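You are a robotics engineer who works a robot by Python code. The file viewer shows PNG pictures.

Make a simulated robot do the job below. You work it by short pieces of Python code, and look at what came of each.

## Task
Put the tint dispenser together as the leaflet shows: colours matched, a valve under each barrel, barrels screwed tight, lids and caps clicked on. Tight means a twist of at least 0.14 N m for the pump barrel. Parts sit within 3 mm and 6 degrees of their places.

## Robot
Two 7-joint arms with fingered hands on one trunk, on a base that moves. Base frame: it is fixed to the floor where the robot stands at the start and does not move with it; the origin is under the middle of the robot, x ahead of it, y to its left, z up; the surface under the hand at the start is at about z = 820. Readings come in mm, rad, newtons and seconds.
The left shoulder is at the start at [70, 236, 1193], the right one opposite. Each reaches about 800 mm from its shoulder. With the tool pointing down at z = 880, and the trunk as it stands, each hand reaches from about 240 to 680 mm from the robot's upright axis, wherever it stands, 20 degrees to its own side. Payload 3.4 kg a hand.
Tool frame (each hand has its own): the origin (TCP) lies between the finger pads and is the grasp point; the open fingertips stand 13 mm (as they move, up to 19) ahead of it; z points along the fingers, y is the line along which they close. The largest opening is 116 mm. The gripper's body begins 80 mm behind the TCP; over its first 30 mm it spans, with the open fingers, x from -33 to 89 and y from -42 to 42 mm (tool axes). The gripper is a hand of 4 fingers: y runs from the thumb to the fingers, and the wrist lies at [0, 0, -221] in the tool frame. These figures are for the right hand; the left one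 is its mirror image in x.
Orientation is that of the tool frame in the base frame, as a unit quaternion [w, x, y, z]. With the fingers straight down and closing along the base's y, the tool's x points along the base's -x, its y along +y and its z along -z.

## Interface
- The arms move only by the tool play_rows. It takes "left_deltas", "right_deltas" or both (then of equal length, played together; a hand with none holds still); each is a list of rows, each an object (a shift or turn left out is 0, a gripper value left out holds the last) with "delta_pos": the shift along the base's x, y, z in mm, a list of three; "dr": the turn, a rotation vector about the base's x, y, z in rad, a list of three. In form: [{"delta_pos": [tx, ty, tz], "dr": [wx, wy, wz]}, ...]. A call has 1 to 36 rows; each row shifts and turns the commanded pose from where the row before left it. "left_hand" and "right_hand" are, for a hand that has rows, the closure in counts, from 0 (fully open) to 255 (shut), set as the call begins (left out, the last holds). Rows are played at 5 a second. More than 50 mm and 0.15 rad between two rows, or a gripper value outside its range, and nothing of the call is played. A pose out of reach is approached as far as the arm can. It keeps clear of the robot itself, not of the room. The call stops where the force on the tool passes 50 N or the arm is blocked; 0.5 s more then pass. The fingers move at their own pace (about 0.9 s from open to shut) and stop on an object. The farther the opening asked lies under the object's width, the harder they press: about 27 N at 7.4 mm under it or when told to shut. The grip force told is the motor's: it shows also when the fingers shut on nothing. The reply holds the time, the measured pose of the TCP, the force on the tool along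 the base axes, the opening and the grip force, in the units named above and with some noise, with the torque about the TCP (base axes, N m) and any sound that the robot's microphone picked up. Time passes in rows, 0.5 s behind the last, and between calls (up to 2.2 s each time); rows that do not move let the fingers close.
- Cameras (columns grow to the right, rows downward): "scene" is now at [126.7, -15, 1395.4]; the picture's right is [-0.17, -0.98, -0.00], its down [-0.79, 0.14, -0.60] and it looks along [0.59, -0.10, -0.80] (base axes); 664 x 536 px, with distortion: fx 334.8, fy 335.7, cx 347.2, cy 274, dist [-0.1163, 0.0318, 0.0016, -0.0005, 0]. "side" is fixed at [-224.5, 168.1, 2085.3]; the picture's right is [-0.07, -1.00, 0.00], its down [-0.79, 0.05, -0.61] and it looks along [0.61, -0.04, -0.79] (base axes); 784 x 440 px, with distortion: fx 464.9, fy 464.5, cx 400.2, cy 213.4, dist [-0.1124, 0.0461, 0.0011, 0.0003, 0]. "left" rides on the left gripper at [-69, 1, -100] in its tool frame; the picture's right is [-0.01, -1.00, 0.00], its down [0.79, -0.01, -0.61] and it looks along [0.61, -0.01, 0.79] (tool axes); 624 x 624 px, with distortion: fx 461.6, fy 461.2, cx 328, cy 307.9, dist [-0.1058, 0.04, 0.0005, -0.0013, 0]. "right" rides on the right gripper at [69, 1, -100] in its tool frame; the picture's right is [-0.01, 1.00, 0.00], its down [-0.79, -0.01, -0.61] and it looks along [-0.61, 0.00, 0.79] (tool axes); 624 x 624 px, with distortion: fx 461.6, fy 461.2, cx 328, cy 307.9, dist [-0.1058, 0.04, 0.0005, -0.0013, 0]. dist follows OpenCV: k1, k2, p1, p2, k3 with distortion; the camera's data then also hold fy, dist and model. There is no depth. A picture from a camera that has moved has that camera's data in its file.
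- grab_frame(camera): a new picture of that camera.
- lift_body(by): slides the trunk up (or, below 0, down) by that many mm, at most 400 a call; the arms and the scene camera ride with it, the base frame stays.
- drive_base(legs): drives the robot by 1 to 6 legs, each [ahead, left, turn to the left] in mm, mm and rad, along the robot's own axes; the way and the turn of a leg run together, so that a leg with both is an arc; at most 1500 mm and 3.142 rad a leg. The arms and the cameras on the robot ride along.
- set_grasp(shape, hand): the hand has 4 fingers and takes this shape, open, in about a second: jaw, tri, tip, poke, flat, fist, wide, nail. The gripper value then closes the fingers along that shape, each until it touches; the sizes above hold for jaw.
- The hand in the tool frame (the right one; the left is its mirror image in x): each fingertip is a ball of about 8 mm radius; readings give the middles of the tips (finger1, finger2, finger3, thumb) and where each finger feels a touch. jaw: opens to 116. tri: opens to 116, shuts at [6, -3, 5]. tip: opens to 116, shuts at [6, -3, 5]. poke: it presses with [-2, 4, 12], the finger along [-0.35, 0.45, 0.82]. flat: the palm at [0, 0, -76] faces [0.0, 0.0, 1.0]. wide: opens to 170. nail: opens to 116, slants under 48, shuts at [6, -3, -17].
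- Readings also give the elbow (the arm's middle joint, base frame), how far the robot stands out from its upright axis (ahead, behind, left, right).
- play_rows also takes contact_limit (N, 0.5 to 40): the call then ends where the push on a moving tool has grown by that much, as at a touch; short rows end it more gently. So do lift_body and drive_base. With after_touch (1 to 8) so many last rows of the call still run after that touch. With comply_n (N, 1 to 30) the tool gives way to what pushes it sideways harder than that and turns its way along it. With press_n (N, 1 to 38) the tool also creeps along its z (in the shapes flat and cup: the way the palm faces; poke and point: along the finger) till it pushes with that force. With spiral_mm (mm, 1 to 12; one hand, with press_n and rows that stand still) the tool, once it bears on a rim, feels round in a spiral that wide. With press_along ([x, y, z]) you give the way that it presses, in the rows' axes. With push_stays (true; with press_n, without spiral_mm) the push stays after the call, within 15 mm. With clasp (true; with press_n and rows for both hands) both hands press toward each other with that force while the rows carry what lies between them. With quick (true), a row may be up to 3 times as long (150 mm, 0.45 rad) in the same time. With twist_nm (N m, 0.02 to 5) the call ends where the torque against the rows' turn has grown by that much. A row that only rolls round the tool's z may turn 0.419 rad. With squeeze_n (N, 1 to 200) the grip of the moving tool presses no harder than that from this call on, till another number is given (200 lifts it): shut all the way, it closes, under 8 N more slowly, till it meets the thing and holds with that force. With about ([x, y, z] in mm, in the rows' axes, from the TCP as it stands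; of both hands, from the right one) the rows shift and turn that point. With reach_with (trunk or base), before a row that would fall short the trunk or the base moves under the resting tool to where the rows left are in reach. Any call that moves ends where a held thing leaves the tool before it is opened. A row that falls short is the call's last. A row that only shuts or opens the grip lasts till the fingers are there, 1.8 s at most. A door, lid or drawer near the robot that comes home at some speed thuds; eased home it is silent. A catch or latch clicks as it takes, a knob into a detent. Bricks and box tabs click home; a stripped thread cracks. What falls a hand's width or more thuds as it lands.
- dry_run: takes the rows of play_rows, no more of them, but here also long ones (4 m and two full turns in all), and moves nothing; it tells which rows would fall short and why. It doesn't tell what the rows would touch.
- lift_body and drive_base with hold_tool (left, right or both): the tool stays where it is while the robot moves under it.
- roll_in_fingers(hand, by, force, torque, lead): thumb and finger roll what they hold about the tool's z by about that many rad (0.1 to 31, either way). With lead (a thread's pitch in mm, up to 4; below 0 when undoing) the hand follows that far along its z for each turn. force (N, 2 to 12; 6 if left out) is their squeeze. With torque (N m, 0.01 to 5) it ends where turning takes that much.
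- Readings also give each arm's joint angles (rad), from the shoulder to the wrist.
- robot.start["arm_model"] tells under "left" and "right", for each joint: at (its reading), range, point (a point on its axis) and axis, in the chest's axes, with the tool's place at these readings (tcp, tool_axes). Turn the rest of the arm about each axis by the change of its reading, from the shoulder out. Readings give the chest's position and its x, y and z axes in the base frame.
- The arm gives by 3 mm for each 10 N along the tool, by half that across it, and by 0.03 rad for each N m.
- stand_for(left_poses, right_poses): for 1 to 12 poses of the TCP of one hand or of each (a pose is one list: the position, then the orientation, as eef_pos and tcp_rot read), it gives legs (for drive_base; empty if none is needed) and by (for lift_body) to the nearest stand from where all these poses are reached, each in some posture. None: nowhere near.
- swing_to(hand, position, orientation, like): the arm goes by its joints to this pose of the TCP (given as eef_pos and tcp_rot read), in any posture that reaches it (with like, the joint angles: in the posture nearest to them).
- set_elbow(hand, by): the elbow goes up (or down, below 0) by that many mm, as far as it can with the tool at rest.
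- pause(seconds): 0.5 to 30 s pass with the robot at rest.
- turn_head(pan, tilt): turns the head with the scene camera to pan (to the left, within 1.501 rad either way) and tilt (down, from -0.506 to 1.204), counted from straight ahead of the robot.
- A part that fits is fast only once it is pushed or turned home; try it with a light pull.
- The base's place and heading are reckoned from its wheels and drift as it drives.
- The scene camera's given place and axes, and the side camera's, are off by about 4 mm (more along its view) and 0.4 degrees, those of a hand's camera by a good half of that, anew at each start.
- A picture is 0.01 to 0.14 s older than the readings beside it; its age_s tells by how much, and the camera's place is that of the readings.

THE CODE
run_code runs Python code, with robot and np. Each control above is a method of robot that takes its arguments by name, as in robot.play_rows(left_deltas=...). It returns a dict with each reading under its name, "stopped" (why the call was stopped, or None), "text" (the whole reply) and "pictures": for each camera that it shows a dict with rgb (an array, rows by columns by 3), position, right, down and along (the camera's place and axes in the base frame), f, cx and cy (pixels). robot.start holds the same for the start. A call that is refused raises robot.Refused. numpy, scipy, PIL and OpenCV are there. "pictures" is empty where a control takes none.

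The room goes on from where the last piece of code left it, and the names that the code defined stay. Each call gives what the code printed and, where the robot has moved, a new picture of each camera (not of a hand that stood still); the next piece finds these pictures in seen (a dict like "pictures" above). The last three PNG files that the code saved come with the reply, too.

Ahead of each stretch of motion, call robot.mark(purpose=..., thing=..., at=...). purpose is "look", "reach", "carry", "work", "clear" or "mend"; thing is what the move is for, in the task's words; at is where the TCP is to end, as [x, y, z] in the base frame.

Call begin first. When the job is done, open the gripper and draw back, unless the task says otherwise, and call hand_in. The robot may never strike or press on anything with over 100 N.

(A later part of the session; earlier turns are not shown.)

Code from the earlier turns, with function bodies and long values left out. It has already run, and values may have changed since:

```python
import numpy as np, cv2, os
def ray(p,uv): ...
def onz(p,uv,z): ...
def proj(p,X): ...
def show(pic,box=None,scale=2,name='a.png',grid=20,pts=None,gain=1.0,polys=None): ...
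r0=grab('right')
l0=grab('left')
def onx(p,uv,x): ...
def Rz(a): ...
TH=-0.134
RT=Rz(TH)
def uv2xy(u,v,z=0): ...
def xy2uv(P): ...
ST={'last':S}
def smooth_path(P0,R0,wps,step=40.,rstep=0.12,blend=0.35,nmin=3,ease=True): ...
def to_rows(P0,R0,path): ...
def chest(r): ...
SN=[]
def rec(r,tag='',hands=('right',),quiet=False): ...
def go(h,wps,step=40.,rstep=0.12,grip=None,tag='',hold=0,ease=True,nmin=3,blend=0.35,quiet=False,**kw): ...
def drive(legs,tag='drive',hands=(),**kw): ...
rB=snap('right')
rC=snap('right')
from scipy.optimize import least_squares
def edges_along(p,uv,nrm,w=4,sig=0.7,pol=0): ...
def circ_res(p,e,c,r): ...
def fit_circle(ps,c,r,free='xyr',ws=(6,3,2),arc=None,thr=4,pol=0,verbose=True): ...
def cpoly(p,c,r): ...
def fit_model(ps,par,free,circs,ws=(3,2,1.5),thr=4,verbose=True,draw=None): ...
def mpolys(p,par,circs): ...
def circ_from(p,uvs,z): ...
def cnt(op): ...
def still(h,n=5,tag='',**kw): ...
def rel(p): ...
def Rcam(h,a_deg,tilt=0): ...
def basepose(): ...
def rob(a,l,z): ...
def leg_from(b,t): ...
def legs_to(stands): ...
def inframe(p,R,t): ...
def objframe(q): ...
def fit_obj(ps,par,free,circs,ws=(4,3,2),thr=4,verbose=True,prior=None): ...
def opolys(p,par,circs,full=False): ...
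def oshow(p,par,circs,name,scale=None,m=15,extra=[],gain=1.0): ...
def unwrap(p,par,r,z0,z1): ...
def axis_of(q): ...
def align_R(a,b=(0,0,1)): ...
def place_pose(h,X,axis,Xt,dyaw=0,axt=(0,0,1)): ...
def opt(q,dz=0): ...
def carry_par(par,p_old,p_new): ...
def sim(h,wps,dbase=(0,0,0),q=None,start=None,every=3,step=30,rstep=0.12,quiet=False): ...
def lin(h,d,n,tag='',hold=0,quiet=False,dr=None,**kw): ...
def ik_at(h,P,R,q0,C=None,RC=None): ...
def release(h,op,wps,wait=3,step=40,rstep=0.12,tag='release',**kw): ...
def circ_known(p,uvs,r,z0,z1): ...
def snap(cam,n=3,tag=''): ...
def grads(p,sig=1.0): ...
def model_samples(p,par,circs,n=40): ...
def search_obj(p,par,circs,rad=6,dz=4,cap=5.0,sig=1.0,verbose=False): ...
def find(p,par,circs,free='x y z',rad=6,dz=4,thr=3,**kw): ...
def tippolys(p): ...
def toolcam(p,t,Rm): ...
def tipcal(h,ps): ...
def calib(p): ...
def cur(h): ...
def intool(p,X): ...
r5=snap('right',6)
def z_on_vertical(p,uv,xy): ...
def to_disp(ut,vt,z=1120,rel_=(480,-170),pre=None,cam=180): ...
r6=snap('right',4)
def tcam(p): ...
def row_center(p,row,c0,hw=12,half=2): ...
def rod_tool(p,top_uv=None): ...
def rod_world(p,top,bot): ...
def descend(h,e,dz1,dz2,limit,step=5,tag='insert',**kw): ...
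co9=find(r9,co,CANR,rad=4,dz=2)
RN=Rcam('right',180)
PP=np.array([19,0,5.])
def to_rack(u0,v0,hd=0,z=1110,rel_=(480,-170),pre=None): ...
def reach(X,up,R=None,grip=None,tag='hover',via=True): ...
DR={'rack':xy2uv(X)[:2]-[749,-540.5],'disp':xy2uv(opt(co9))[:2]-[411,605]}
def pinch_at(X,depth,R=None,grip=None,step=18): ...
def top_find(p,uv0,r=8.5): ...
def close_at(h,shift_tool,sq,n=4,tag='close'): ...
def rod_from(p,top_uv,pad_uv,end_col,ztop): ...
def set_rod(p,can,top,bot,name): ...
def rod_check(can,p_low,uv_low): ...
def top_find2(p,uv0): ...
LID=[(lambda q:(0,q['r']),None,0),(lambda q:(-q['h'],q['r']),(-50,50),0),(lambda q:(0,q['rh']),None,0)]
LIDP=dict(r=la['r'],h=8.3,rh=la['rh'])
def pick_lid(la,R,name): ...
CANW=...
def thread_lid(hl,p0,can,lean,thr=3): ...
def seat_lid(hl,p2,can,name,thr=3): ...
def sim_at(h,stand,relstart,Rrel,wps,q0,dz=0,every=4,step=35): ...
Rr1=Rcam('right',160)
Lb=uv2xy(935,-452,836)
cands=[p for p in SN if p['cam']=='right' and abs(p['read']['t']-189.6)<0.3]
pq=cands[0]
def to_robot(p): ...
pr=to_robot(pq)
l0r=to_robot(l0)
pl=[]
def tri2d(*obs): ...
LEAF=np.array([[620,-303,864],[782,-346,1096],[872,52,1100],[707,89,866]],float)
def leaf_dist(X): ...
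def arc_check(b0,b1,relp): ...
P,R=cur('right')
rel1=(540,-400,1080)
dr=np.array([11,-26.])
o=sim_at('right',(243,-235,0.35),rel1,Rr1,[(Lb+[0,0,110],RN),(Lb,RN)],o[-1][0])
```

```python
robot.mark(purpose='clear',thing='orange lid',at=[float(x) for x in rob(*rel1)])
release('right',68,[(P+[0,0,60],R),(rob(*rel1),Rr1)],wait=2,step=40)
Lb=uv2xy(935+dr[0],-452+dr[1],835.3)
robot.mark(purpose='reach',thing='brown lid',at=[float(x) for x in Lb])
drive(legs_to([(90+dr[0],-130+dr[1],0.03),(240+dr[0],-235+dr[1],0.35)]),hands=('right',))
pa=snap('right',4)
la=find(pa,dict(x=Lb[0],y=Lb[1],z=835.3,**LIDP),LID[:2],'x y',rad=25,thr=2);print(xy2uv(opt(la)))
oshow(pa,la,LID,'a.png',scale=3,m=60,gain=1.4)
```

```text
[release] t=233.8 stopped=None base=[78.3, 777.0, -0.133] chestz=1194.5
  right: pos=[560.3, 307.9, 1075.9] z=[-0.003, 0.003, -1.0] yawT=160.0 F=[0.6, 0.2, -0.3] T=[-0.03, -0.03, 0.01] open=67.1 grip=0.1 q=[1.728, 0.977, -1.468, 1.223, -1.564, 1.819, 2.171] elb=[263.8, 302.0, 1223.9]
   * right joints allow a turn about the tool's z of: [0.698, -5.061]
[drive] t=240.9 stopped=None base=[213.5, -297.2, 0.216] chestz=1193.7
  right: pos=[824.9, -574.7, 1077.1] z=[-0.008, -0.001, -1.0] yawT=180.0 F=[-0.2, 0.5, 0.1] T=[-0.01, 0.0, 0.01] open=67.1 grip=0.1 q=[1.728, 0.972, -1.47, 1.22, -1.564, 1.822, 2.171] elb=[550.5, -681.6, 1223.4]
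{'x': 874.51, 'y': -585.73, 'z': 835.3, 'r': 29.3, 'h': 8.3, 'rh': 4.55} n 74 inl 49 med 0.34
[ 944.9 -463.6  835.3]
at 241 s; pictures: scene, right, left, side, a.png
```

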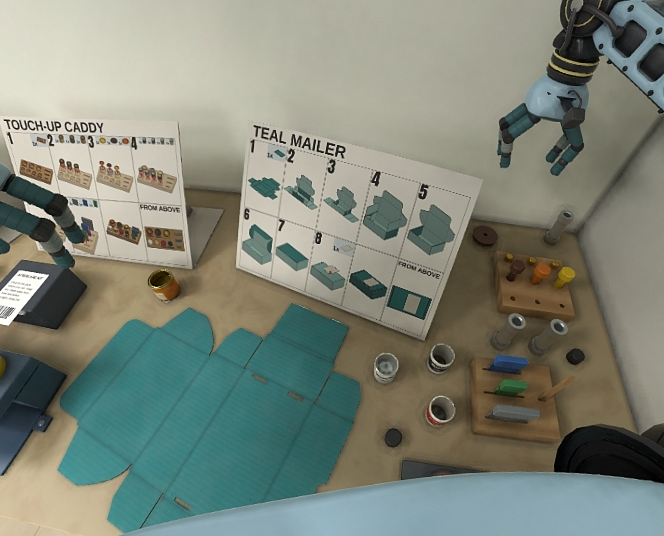

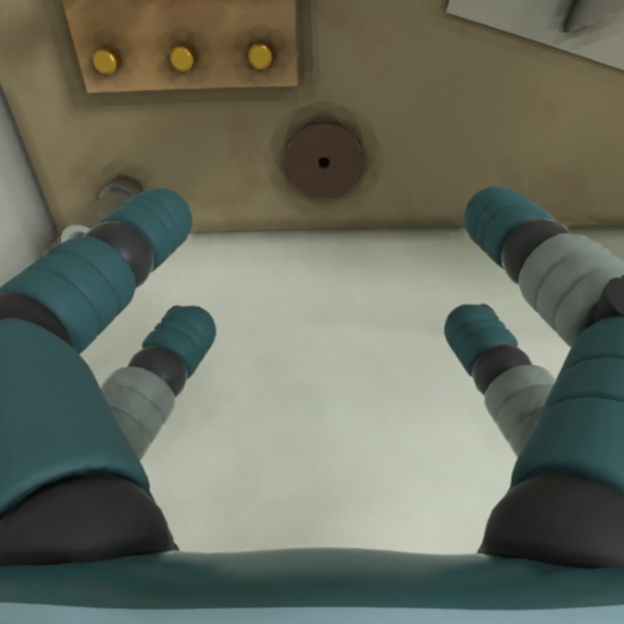

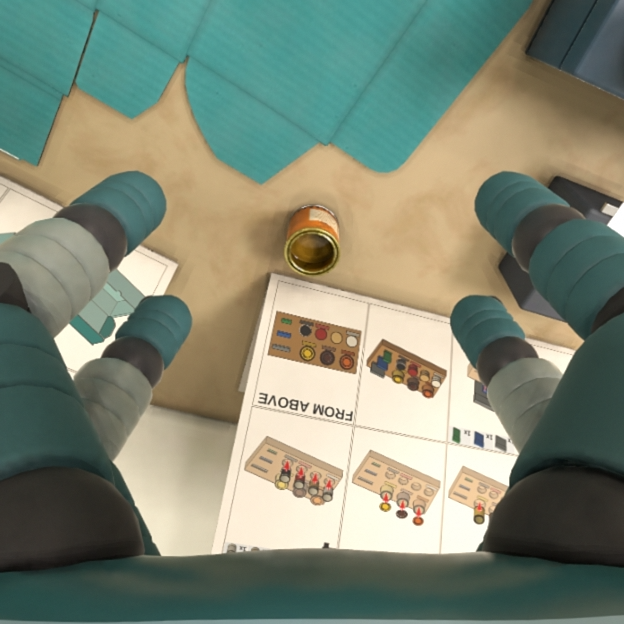

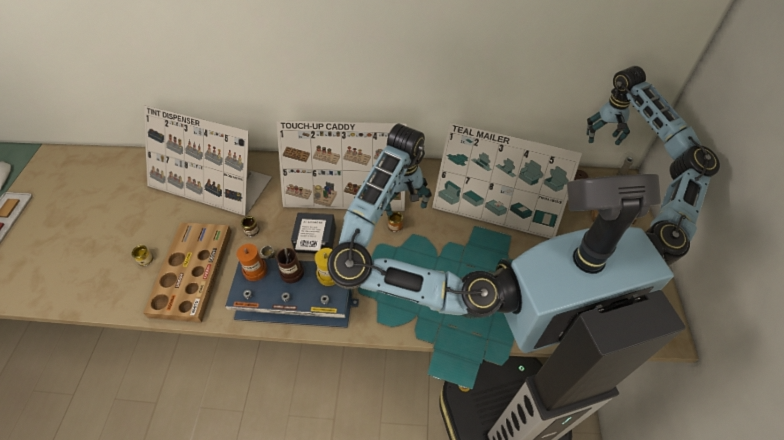

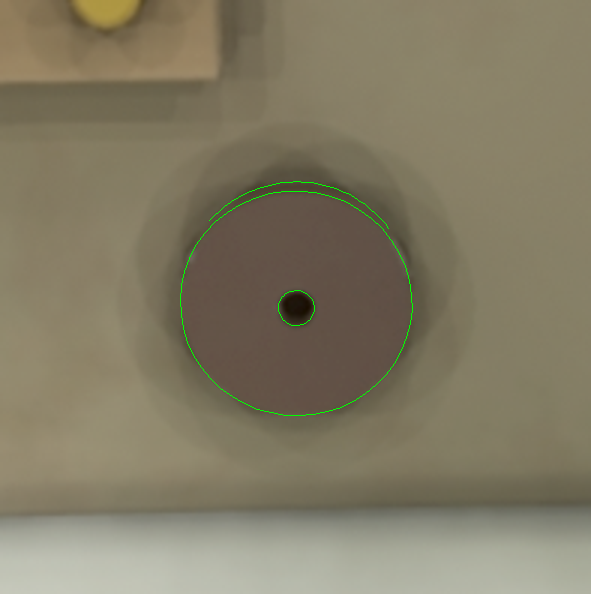

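```python
print('wall',xy2uv(onz(pa,(323,231),821)),xy2uv(onz(pa,(200,233),821)),xy2uv(onz(pa,(450,229),821)))
pV=pa
tg=opt(la)+[0,0,62]
d=robot.dry_run(right_deltas=to_rows(*cur('right'),smooth_path(*cur('right'),[(tg+[0,0,50],RN),(tg-[0,0,62],RN)])));print(d['text'])
if 'every row' in d['text']:
    go('right',[(tg+[0,0,50],RN),(tg,RN)],step=40,tag='hover')
    pa=snap('right',4)
    la=find(pa,la,LID,rad=8,dz=2,thr=2)
    lb_,pb_=pick_lid(la,RN,'brown lid')
```

```text
wall [1011.1 -464.9  821. ] [1012.  -572.4  821. ] [1009.  -354.6  821. ]
every row is in reach
right fingertips at the last pose, as now bent (base frame): [[862.0, -542.0, 831.0], [900.0, -546.0, 831.0], [889.0, -631.0, 831.0], [851.0, -626.0, 830.0]]
[hover] t=242.8 stopped=None base=[213.5, -297.2, 0.216] chestz=1192.6
  right: pos=[875.4, -585.2, 896.6] z=[-0.004, 0.002, -1.0] yawT=180.2 F=[-0.2, 1.2, -0.1] T=[-0.02, 0.0, -0.01] open=67.1 grip=0.0 q=[1.405, 0.787, -1.52, 0.841, -1.613, 1.443, 1.97] elb=[577.9, -637.7, 1158.0]
   * right joints allow a turn about the tool's z of: [1.047, -4.887]
{'x': 874.05, 'y': -585.64, 'z': 835.47, 'r': 29.3, 'h': 8.3, 'rh': 4.55} n 114 inl 89 med 0.18
{'x': 873.57, 'y': -584.57, 'z': 836.61, 'r': 29.3, 'h': 8.3, 'rh': 4.55} n 130 inl 112 med 0.31
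lid in tool [ 0.7  0.5 -0.3]
[close] t=246.3 stopped=None base=[213.5, -297.2, 0.216] chestz=1192.6
  right: pos=[874.5, -585.3, 835.7] z=[0.002, 0.002, -1.0] yawT=180.2 F=[0.2, 0.4, 0.5] T=[0.0, 0.01, -0.02] open=41.4 grip=15.5 q=[1.293, 0.724, -1.524, 0.733, -1.609, 1.318, 1.927] elb=[579.1, -624.8, 1135.2]
   * left_mean force: [0.13, -0.01, -0.04]
   * right_mean force: [-0.04, 0.05, -0.15]
   * right_touch: [[18.5, 24.1, 3.8], [-15.0, 24.0, 4.1], [-17.6, -23.2, 4.4], [15.7, -23.0, 4.2]]
   * right joints allow a turn about the tool's z of: [1.047, -4.887]
at 246 s; pictures: scene, right, side
```

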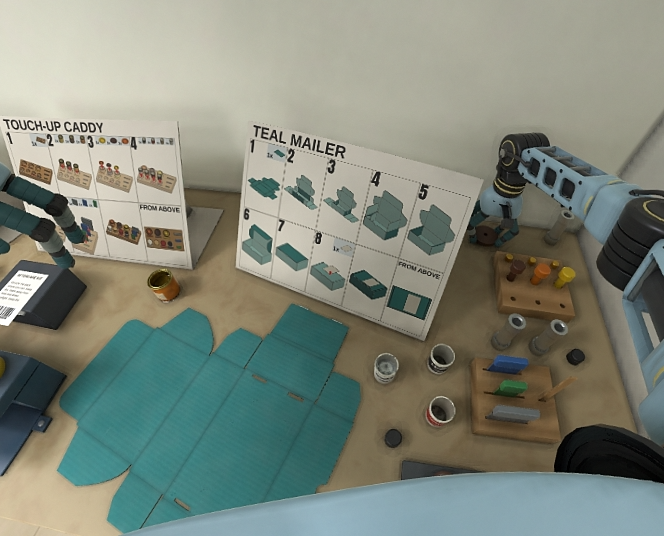

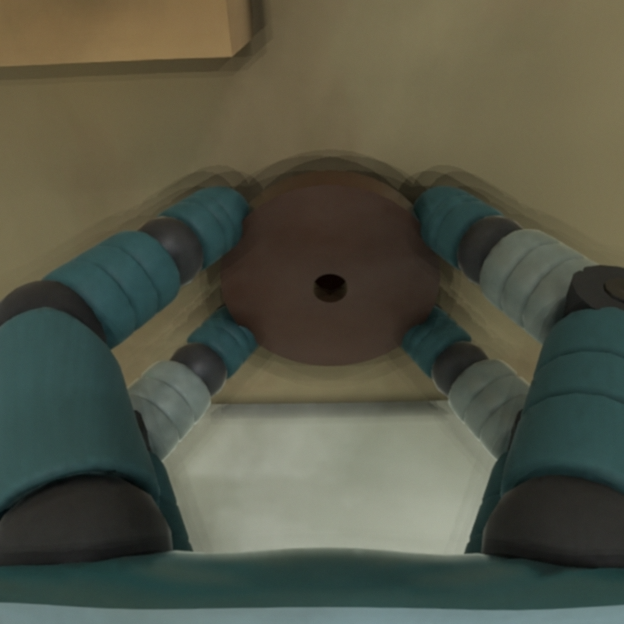

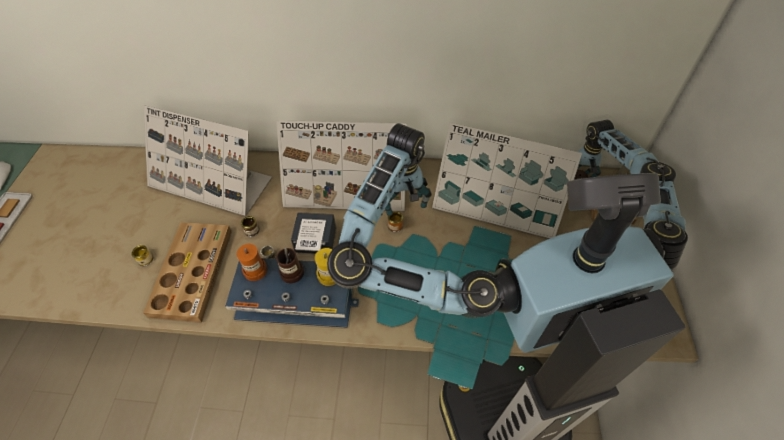

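```python
dr=xy2uv(opt(lb_))[:2]-[935,-452];DR['rack']=dr;print(dr)
ut=411+6;vt=495-17
robot.mark(purpose='carry',thing='brown lid',at=[float(x) for x in uv2xy(ut,vt,1008)])
P,R=cur('right')
go('right',[(P+[0,0,70],R),(rob(535,-400,1085),Rcam('right',200))],step=45,tag='lift',quiet=True)
drive(legs_to([(90+dr[0],-130+dr[1],0.03),(ut+28-535,vt+400,0)]),hands=('right',))
pc_=snap('right',5)
hl=find(pc_,dict(carry_par(lb_,pb_,pc_),ax=0,ay=0),LID,'x y z ax ay',rad=4,dz=3,thr=2);print('lid in tool',intool(pc_,opt(hl)))
X0=uv2xy(ut,vt,1001)
cbn=find(pc_,dict(co9,x=X0[0],y=X0[1],z=1001),CANW,rad=24,dz=2,thr=2)
show(pc_,(220,0,440,380),3,'a.png',grid=10,polys=opolys(pc_,hl,LID)+opolys(pc_,cbn,CANW),pts=proj(pc_,opt(cbn)+uv2xy(9.5,0,26.7)),gain=1.3)
```

```text
[  8.8 -10.6]
[drive] t=256.2 stopped=None base=[29.6, 894.0, -0.132] chestz=1196.8
  right: pos=[508.8, 426.2, 1084.8] z=[-0.002, -0.002, -1.0] yawT=179.7 F=[0.4, -0.6, -0.8] T=[-0.01, 0.03, 0.02] open=40.7 grip=15.3 q=[1.723, 0.986, -1.44, 1.25, -1.574, 1.84, 1.847] elb=[211.1, 416.2, 1229.0]
   * right_touch: [[17.2, 24.3, 3.0], [-15.8, 22.5, 3.8], [-17.0, -23.2, 3.5], [16.3, -22.6, 4.4]]
{'x': 508.43, 'y': 425.9, 'z': 1085.35, 'r': 29.3, 'h': 8.3, 'rh': 4.55, 'ax': 0.06, 'ay': 0.47} n 133 inl 101 med 0.3
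lid in tool [ 0.3  0.4 -0.2]
{'x': 479.27, 'y': 418.87, 'z': 1000.21, 'ri': 25.0, 'ro': 28.0, 'h': 88.0} n 89 inl 86 med 0.19
at 256 s; pictures: scene, right, left, side, a.png
```

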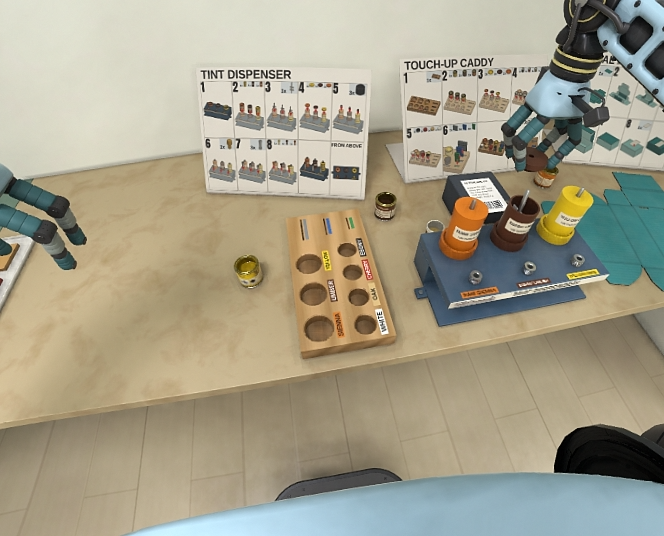

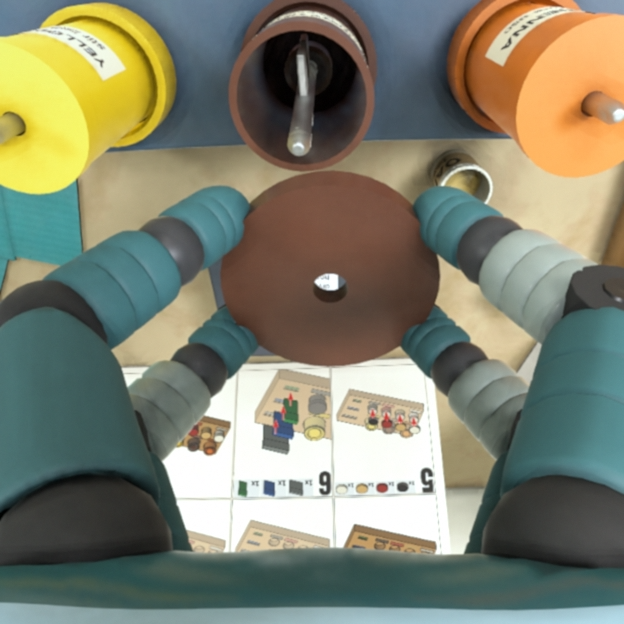

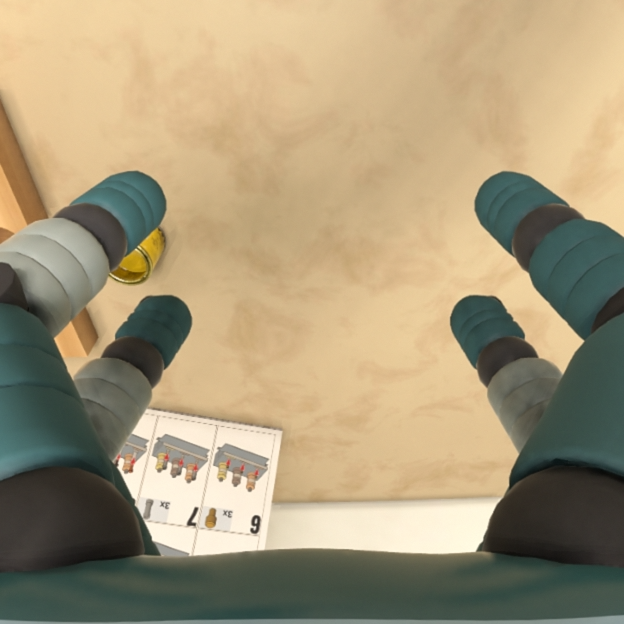

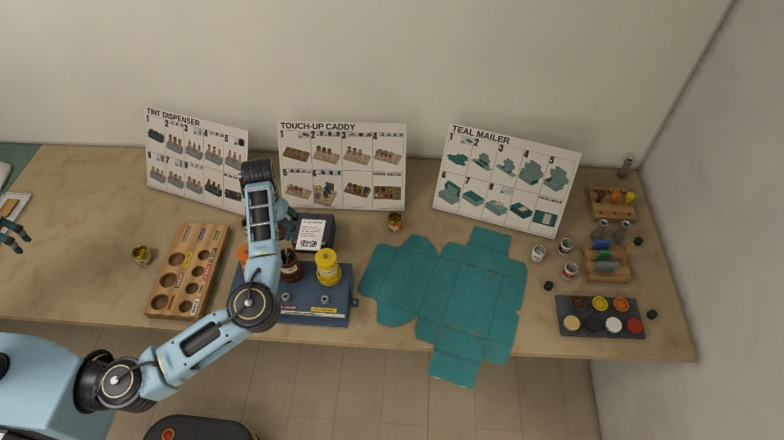

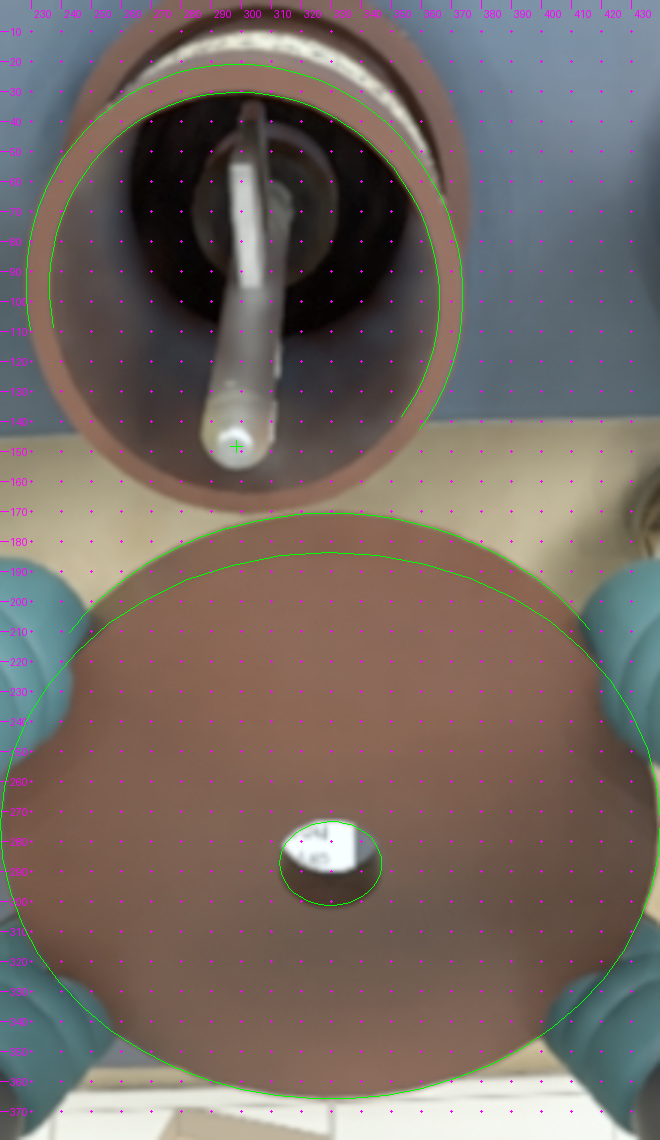

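```python
def disp_pose(p,can_idx,can,thr=3):
    "drift from lids/canisters seen beside the working one"
    pts=[(605-110*can_idx,opt(can)[:2])]
    for k in range(3):
        if abs(k-can_idx)!=1: continue
        g=opt(can)+uv2xy(0,110*(can_idx-k),7)
        l=find(p,dict(x=g[0],y=g[1],z=g[2],**LIDP),[(lambda q:(0,q['r']),(60,300),0)],'x y',rad=6,thr=thr);pts.append((605-110*k,opt(l)[:2]))
    pts.sort(key=lambda a:a[0]);d=pts[-1][1]-pts[0][1];return np.arctan2(d[1],d[0])-np.pi/2-TH
print('heading drift',np.degrees(disp_pose(pc_,1,cbn)))
hl,cbn,p2=thread_lid(hl,pc_,cbn,(9.4,0),thr=2)
```

```text
{'x': 492.26, 'y': 528.93, 'z': 1007.21, 'r': 29.3, 'h': 8.3, 'rh': 4.55} n 18 inl 17 med 0.1
{'x': 466.86, 'y': 306.68, 'z': 1007.21, 'r': 29.3, 'h': 8.3, 'rh': 4.55} n 16 inl 16 med 0.1
heading drift 1.1568913836042392
{'x': 488.47, 'y': 417.72, 'z': 1045.72, 'r': 29.3, 'h': 8.3, 'rh': 4.55, 'ax': -0.53, 'ay': -0.42} n 126 inl 94 med 0.32
{'x': 478.32, 'y': 419.1, 'z': 1002.65, 'ri': 25.0, 'ro': 28.0, 'h': 88.0} n 92 inl 84 med 0.28
err [-1.2  0.1] height 43.07396907634052
[thread] t=260.4 stopped=None base=[29.6, 894.0, -0.132] chestz=1196.8
  right: pos=[487.6, 416.9, 1025.0] z=[0.002, 0.006, -1.0] yawT=179.7 F=[0.5, -0.3, -0.3] T=[-0.01, -0.01, 0.01] open=40.8 grip=14.8 q=[1.604, 1.115, -1.457, 1.401, -1.576, 1.71, 1.866] elb=[180.5, 399.5, 1205.6]
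   * right_touch: [[17.0, 24.0, 4.1], [-15.7, 23.7, 4.0], [-17.8, -23.3, 4.3], [15.6, -22.8, 3.3]]
   * right joints allow a turn about the tool's z of: [1.047, -4.712]
{'x': 487.52, 'y': 417.75, 'z': 1025.33, 'r': 29.3, 'h': 8.3, 'rh': 4.55, 'ax': -0.55, 'ay': -0.32} n 90 inl 85 med 0.16
{'x': 478.65, 'y': 419.58, 'z': 1001.61, 'ri': 25.0, 'ro': 28.0, 'h': 88.0} n 92 inl 89 med 0.19
lid rel [ 9.  -0.6 23.7]
at 260 s; pictures: scene, right, side
```

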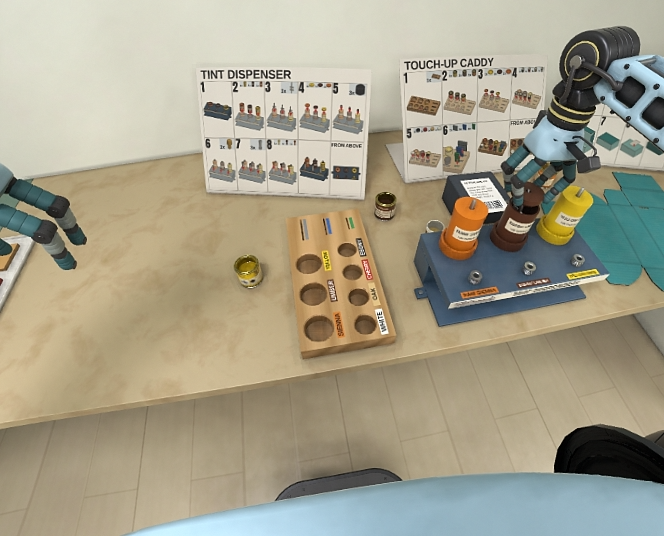

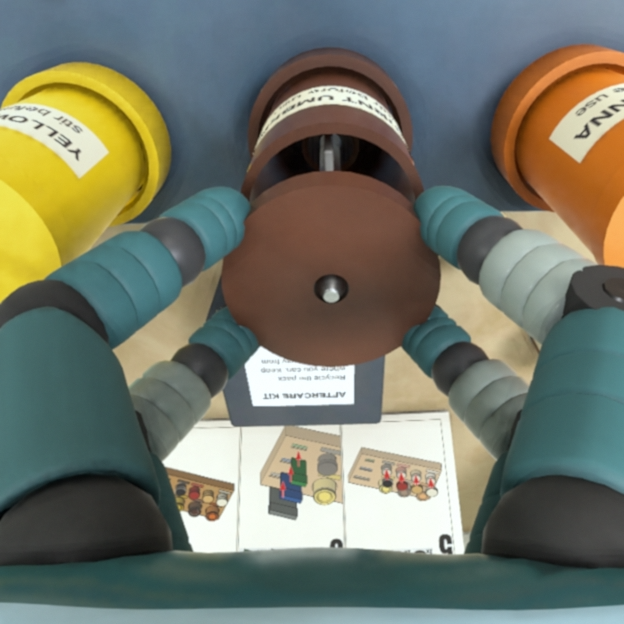

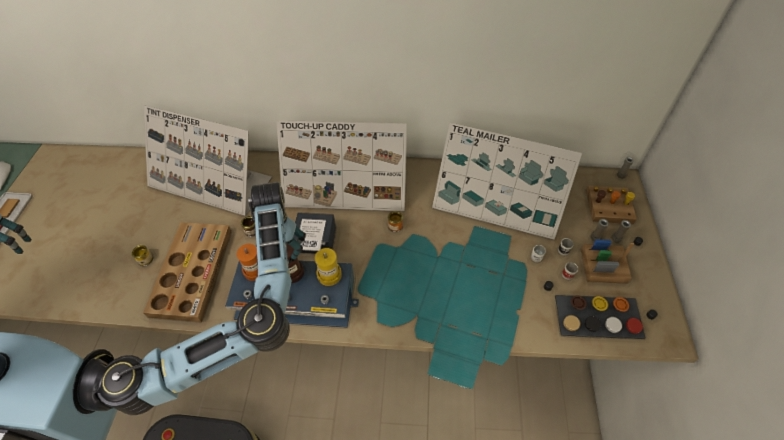

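```python
hl,cbn,p5=seat_lid(hl,p2,cbn,'brown lid',thr=2)
CAPM=[(lambda q:(0,q['r']-1.2),None,0),(lambda q:(-1.2,q['r']),(90,270),0),(lambda q:(-q['h'],q['r']),(-70,70),0)]
pcap=[p for p in SN if p['cam']=='right' and abs(p['read']['t']-208.6)<0.3][0]
show(pcap,(220,390,290,460),8,'a.png',grid=10,gain=2.2)
show(rC,(55,30,140,110),7,'b.png',grid=10,gain=2.2)
```

```text
err [ 1.  -0.7] h 22.610628160746955
[insert] t=264.1 stopped=stopped in row 8 (right hand): the force on the tool changed by as much as was asked; the commanded pose now lies on the row's line, as far along as the tool got base=[29.6, 894.0, -0.132] chestz=1196.7
  right: pos=[480.0, 418.9, 1008.8] z=[0.002, 0.006, -1.0] yawT=179.8 F=[0.9, 0.8, 0.3] T=[0.01, -0.02, 0.01] open=40.6 grip=14.8 q=[1.569, 1.15, -1.459, 1.457, -1.58, 1.676, 1.885] elb=[173.9, 393.3, 1198.9]
   * right_touch: [[17.4, 23.5, 4.2], [-15.8, 24.3, 3.9], [-17.0, -22.8, 4.0], [16.1, -22.8, 3.9]]
   * right joints allow a turn about the tool's z of: [1.047, -4.887]
   * stopped in row 8 (right hand): the force on the tool changed by as much as was asked; the commanded pose now lies on the row's line, as far along as the tool got
lid rel [ 0.5  0.2 10.6]
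[press] t=266.4 stopped=None base=[29.6, 894.0, -0.132] chestz=1196.3
  right: pos=[478.7, 419.1, 1007.3] z=[0.006, 0.006, -1.0] yawT=179.5 F=[-1.5, -2.0, 15.4] T=[0.0, -0.05, 0.01] open=40.6 grip=26.5 q=[1.56, 1.148, -1.459, 1.452, -1.583, 1.663, 1.881] elb=[174.4, 394.3, 1197.7]
   * left_mean force: [-0.05, -0.08, -0.05]
   * right_mean force: [0.18, -2.22, 12.36]
   * right_touch: [[17.0, 24.3, 4.2], [-15.5, 24.7, 4.1], [-17.2, -22.1, 3.5], [16.1, -21.8, 3.7]]
   * right joints allow a turn about the tool's z of: [1.047, -4.887]
   * heard: snap
lid rel [-0.1 -0.2  9.7]
at 266 s; pictures: scene, right, side, a.png, b.png
```

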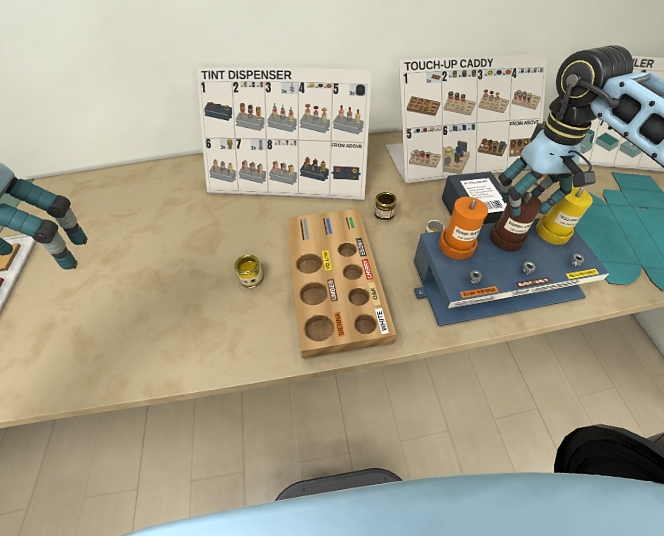

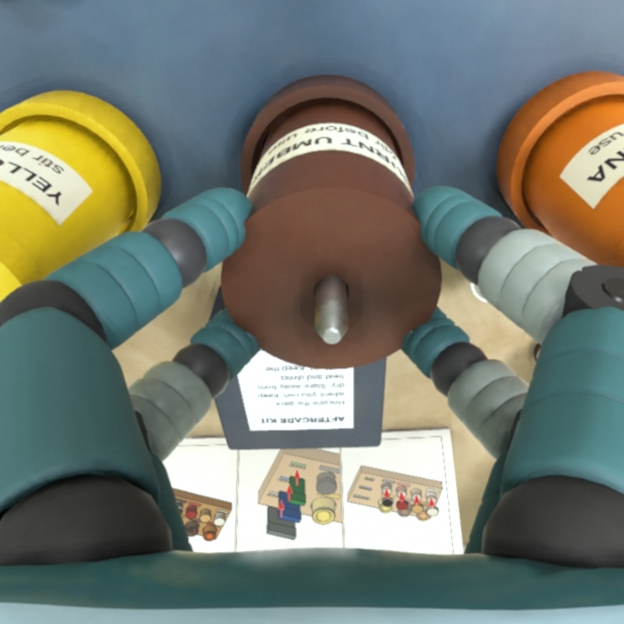

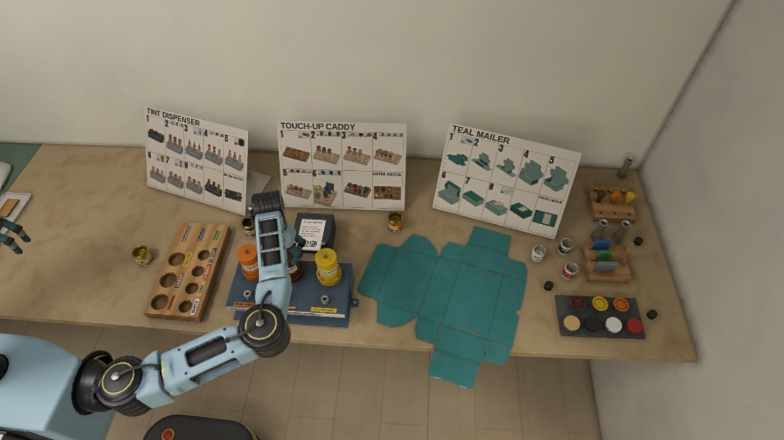

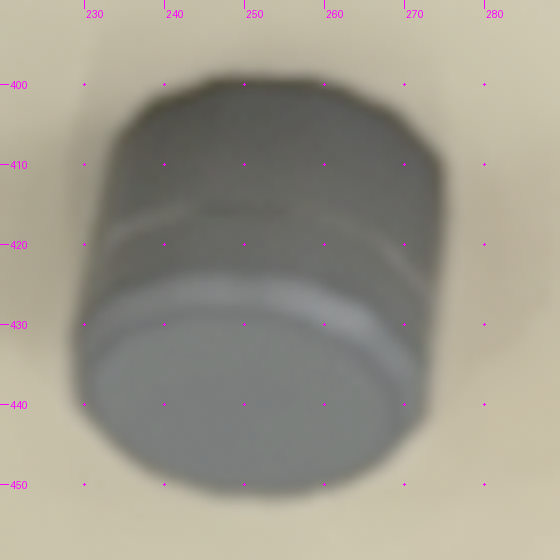

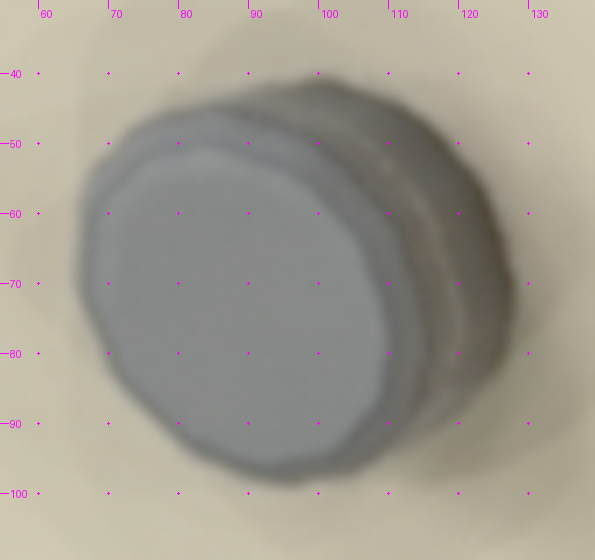

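```python
def line_dir(p,A,B,z,w=5,n=40):
    "refit a straight edge lying at height z between world points A,B; returns its angle and midpoint"
    X=np.linspace(np.r_[A[:2],z],np.r_[B[:2],z],n);uv=proj(p,X);t=uv[-1]-uv[0];t/=np.linalg.norm(t);nr=np.tile([t[1],-t[0]],(n,1))
    e,st=edges_along(p,uv,nr,w);Q=onz(p,e[st>6],z)[:,:2];d=(B-A)[:2]/np.linalg.norm((B-A)[:2]);nn=np.array([-d[1],d[0]])
    s_=(Q-A[:2])@d;o=(Q-A[:2])@nn;k=least_squares(lambda x:o-x[0]-x[1]*s_,[np.median(o),0],loss='cauchy',f_scale=0.3).x
    return np.arctan2(d[1],d[0])+np.arctan(k[1]),A[:2]+nn*(k[0]+k[1]*s_.mean())+d*s_.mean(),int((abs(o-k[0]-k[1]*s_)<0.5).sum())
A=onz(pc_,(110,149),912);B=onz(pc_,(500,137),912);a_,m_,n_=line_dir(pc_,A,B,912);print(np.degrees(a_-np.pi/2+0.134),n_,xy2uv(np.r_[m_,0]-opt(cbn)))
A=onz(r6,(10,157),912);B=onz(r6,(390,151),912);a0,m_,n_=line_dir(r6,A,B,912);print('first visit',np.degrees(a0-np.pi/2+0.134),n_)
MAP={'O':np.zeros(3)}
def M(u,v,z=0): return RT@np.array([u,v,z],float)+MAP['O']
def Mi(X): return RT.T@(np.array(X,float)-MAP['O'])
def anchor(X,u,v,th=None):
    global TH,RT,RN
    if th is not None: TH=th;RT=Rz(TH);RN=Rcam('right',180)
    O=np.array([X[0],X[1],0.])-RT@[u,v,0];print('anchor shift',RT.T@(O-MAP['O']),'TH',round(TH,4));MAP['O']=O
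def legs_to(stands):
    b=basepose();legs=[]
    for u,v,hd in stands:
        t=np.r_[M(u,v)[:2],TH+hd];legs.append(leg_from(b,t));b=t
    return legs
TH0=-0.134
def old_uv(X): return Rz(TH0).T@np.array(X)
# caps
X=onz(rC,(89.5,73),842)
c3=fit_obj(rC,dict(x=X[0],y=X[1],z=842,r=13,h=21),'x y r h',CAPM,ws=(4,3,2),thr=2);print(old_uv(opt(c3)))
X=onz(pcap,(250.5,439.5),842)
c1=fit_obj(pcap,dict(x=X[0],y=X[1],z=842,r=13,h=21),'x y r h',CAPM,ws=(4,3,2),thr=2);print(old_uv(opt(c1)),'orange lid there (325.3,-255.7)')
X=onz(rB,(169,93),842);print(old_uv(X),old_uv(onz(rB,(489,245),842)))
oshow(pcap,c1,CAPM,'a.png',gain=2,scale=6)
anchor(opt(cbn),411,495,a_-np.pi/2-(a0-np.pi/2+0.134)*0.5)
```

```text
1.1903874473965785 26 [  43.3   -5.6 -999.1]
first visit 0.221289069704299 20
{'x': 304.03, 'y': -625.36, 'z': 842.0, 'r': 12.81, 'h': 18.04} n 121 inl 99 med 0.24
[ 384.8 -579.1  842. ]
{'x': 424.82, 'y': -359.59, 'z': 842.0, 'r': 13.53, 'h': 16.88} n 142 inl 98 med 0.43
[ 469.1 -299.6  842. ] orange lid there (325.3,-255.7)
[ 385.2 -578.2  842. ] [ 646.  -598.6  842. ]
anchor shift [ 17. -23.   0.] TH -0.1152
at 266 s; pictures: a.png
```

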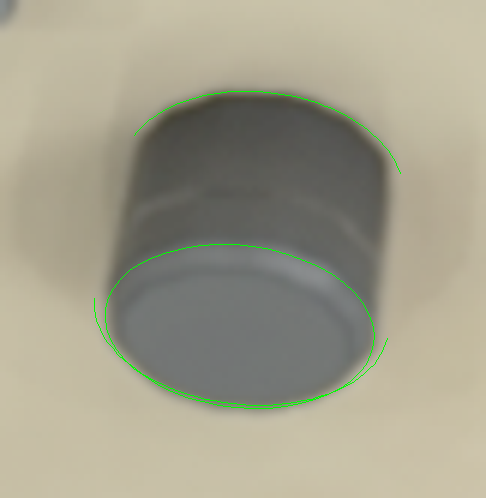

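```python
CAPM=[(lambda q:(0,q['r']-1.8),None,0),(lambda q:(-1.8,q['r']),None,0),(lambda q:(-q['h'],q['r']),(-70,70),0)]
c3=fit_obj(rC,dict(c3,z=840,r=12.6,h=19),'x y r h',CAPM,ws=(3,2,1.5),thr=1.5)
c1=fit_obj(pcap,dict(c1,x=c1['x']+2,z=840,r=12.6,h=19),'x y r h',CAPM,ws=(3,2,1.5),thr=1.5)
P,R=cur('right');Rc1=Rcam('right',155)
robot.mark(purpose='clear',thing='brown lid',at=[float(x) for x in rob(480,-250,1075)])
rec(robot.set_grasp(shape='tip',hand='right'),'tip',quiet=True)
go('right',[(P+[0,0,55],R),(rob(480,-250,1075),Rc1)],step=40,tag='up',quiet=True)
K1=M(463,-274,840)
robot.mark(purpose='reach',thing='cap 1',at=[float(x) for x in K1-Rc1@PP])
t=Mi(K1-Rc1@PP)
drive(legs_to([(t[0]-480,t[1]+250,0)]))
go('right',[(K1-Rc1@PP+[0,0,110],Rc1),(K1-Rc1@PP+[0,0,55],Rc1)],step=40,grip=cnt(42),tag='hover')
pa=snap('right',5)
ca=find(pa,dict(x=K1[0],y=K1[1],z=840,r=12.6,h=19),CAPM,'x y',rad=22,thr=1.5);print(Mi(opt(ca)))
oshow(pa,ca,CAPM,'a.png',gain=2,scale=5,m=20)
```

```text
{'x': 301.96, 'y': -625.76, 'z': 840.0, 'r': 12.64, 'h': 21.56} n 132 inl 100 med 0.29
{'x': 427.39, 'y': -360.44, 'z': 840.0, 'r': 14.4, 'h': 16.38} n 113 inl 80 med 0.36
[drive] t=274.9 stopped=None base=[4.6, -74.6, -0.123] chestz=1197.1
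[hover] t=277.0 stopped=None base=[4.6, -74.5, -0.123] chestz=1197.5
  right: pos=[458.6, -363.0, 900.8] z=[-0.004, 0.001, -1.0] yawT=155.0 F=[0.1, 0.7, 0.4] T=[0.02, -0.02, -0.02] open=40.7 grip=0.0 q=[1.356, 0.902, -1.527, 1.716, -1.719, 1.466, 2.822] elb=[208.9, -536.2, 1158.2]
   * right joints allow a turn about the tool's z of: [0.175, -5.76]
{'x': 429.97, 'y': -360.79, 'z': 840.0, 'r': 12.6, 'h': 19.0} n 132 inl 86 med 0.47
[ 451.6 -286.   840. ]
at 277 s; pictures: scene, right, left, side, a.png
```

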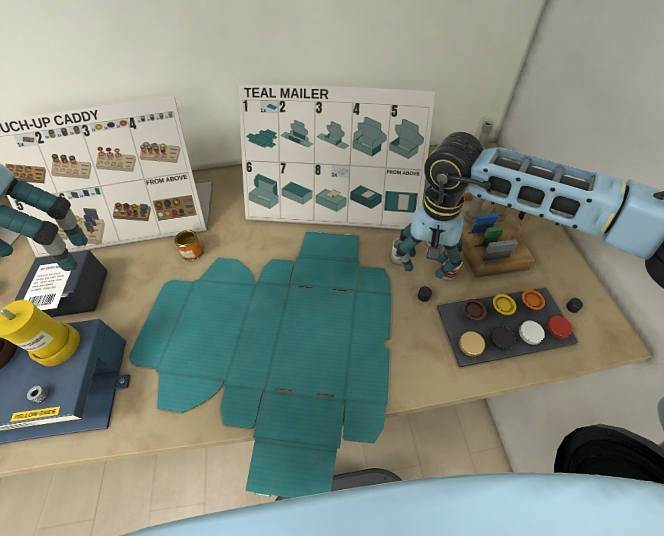

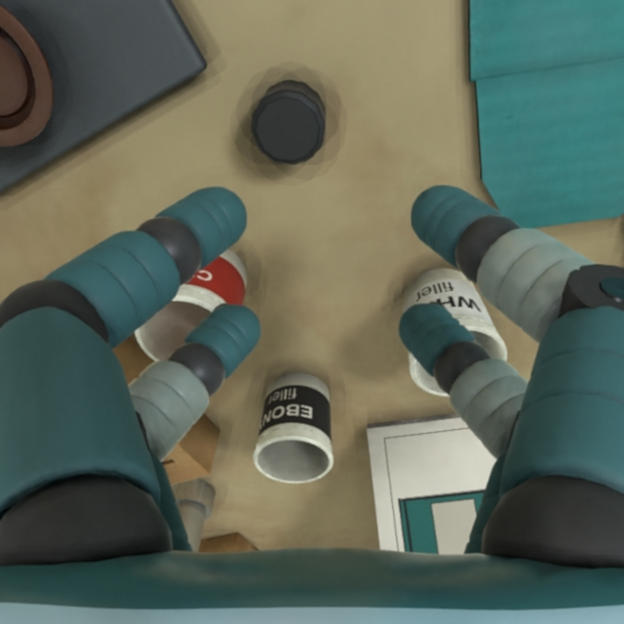

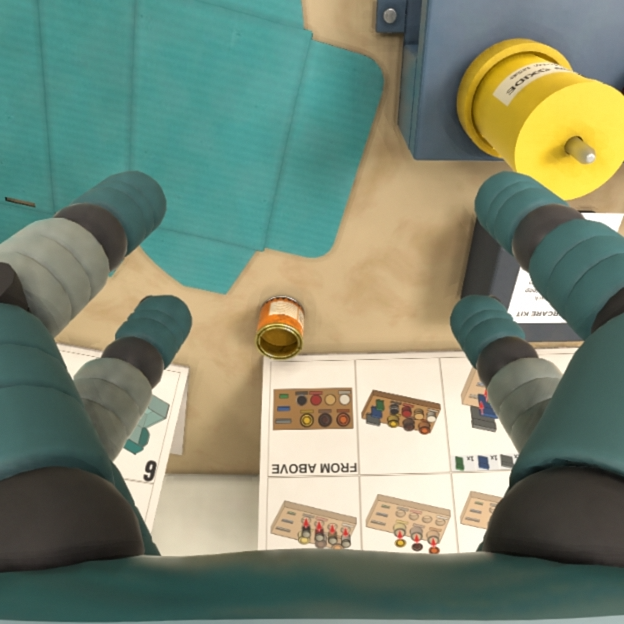

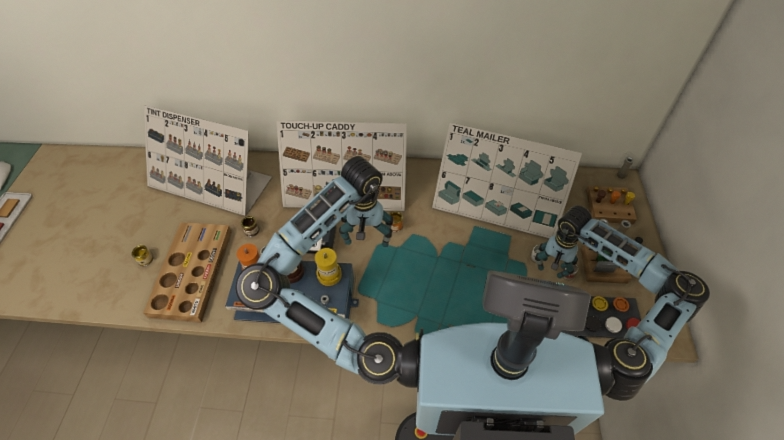

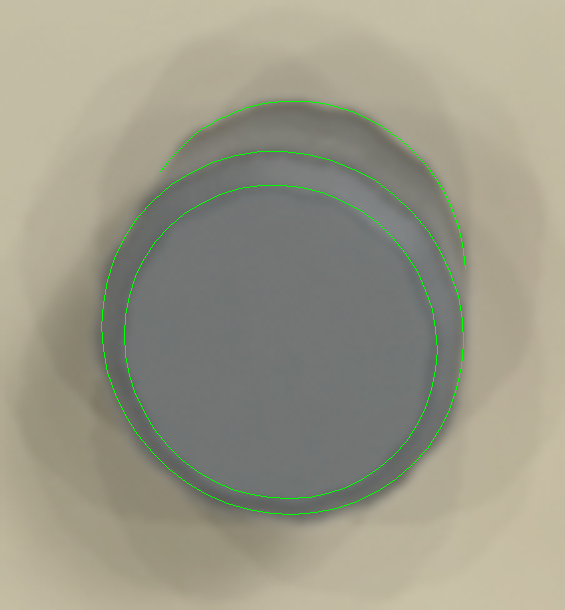

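```python
q=tcam(pa)
print('DIP',onx(q,(170,252),19),onx(q,(490,252),19),'PIP',onx(q,(45,325),19),onx(q,(612,305),19))
q2=tcam(r5);print('shut DIP',onx(q2,(243,246),19),'PIP',onx(q2,(125,305),19))
q2=tcam(r0);print('open DIP',onx(q2,(55,255),19))
ca=fit_obj(pa,ca,'x y r h',CAPM,ws=(3,2,1.5),thr=1.5)
tg=opt(ca)-[0,0,8]-Rc1@PP
for nm,uv,z in [('red',(183,325),866),('white',(458,360),866),('ebony',(293,455),866)]:
    X=onz(pa,uv,z);print(nm,Mi(X),'in tool at grasp',(X-tg)@Rc1)
```

```text
DIP [ 19.  -35.5 -12.6] [ 19.   36.3 -13.2] PIP [ 19.  -52.1 -38.2] [ 19.   55.1 -32.8]
shut DIP [ 19.  -19.3 -10.3] PIP [ 19.  -38.8 -32.2]
open DIP [ 19.  -62.4 -13.1]
{'x': 430.19, 'y': -360.95, 'z': 840.0, 'r': 12.82, 'h': 19.4} n 122 inl 91 med 0.33
red [ 493.6 -352.4  866. ] in tool at grasp [-46.8 -42.3 -29. ]
white [ 556.9 -261.5  866. ] in tool at grasp [-65.8  66.8 -29. ]
ebony [ 585.7 -353.4  866. ] in tool at grasp [-130.7   -4.3  -29. ]
at 277 s; pictures: none, as the robot has not moved
```

```python
CAPP=dict(r=12.75,h=19.3)
Rc2=Rcam('right',252);K=opt(ca);ST['thing']='cap 1'
robot.mark(purpose='reach',thing='cap 1',at=[float(x) for x in K-[0,0,8]-Rc2@PP])
go('right',[(K+[0,0,50]-Rcam('right',205)@PP,Rcam('right',205)),(K+[0,0,36]-Rc2@PP,Rc2)],step=30,rstep=0.14,tag='turn')
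pa2=snap('right',4)
ca=find(pa2,dict(ca,**CAPP),CAPM,'x y',rad=5,thr=1.5)
pinch_at(opt(ca),7.5,Rc2)
pb_=snap('right',4)
cb_=find(pb_,ca,CAPM,'x y z',rad=4,dz=3,thr=1.5);print('cap in tool',intool(pb_,opt(cb_)))
oshow(pb_,cb_,CAPM,'a.png',gain=2,scale=4,m=20)
```

```text
[turn] t=280.5 stopped=None base=[4.6, -74.5, -0.123] chestz=1197.5
  right: pos=[438.5, -342.8, 880.2] z=[-0.005, 0.004, -1.0] yawT=-108.2 F=[-0.1, -1.1, 0.4] T=[0.01, 0.01, 0.02] open=40.7 grip=0.2 q=[1.381, 0.913, -1.628, 1.803, -1.73, 1.395, 1.218] elb=[204.0, -536.0, 1160.1]
   * right joints allow a turn about the tool's z of: [1.745, -4.189]
{'x': 430.38, 'y': -361.33, 'z': 840.0, 'r': 12.75, 'h': 19.3} n 107 inl 83 med 0.32
[down] t=282.6 stopped=None base=[4.6, -74.5, -0.123] chestz=1197.5
  right: pos=[438.5, -344.1, 837.7] z=[0.002, 0.001, -1.0] yawT=-108.1 F=[-0.5, 0.2, -0.3] T=[-0.03, -0.01, 0.0] open=40.7 grip=0.1 q=[1.304, 0.883, -1.662, 1.749, -1.798, 1.307, 1.215] elb=[206.9, -531.9, 1144.9]
   * right joints allow a turn about the tool's z of: [1.745, -4.189]
{'x': 429.81, 'y': -362.36, 'z': 841.81, 'r': 12.75, 'h': 19.3} n 110 inl 82 med 0.44
cap in tool [19.6 -0.2 -3.7]
at 283 s; pictures: scene, right, side, a.png
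```

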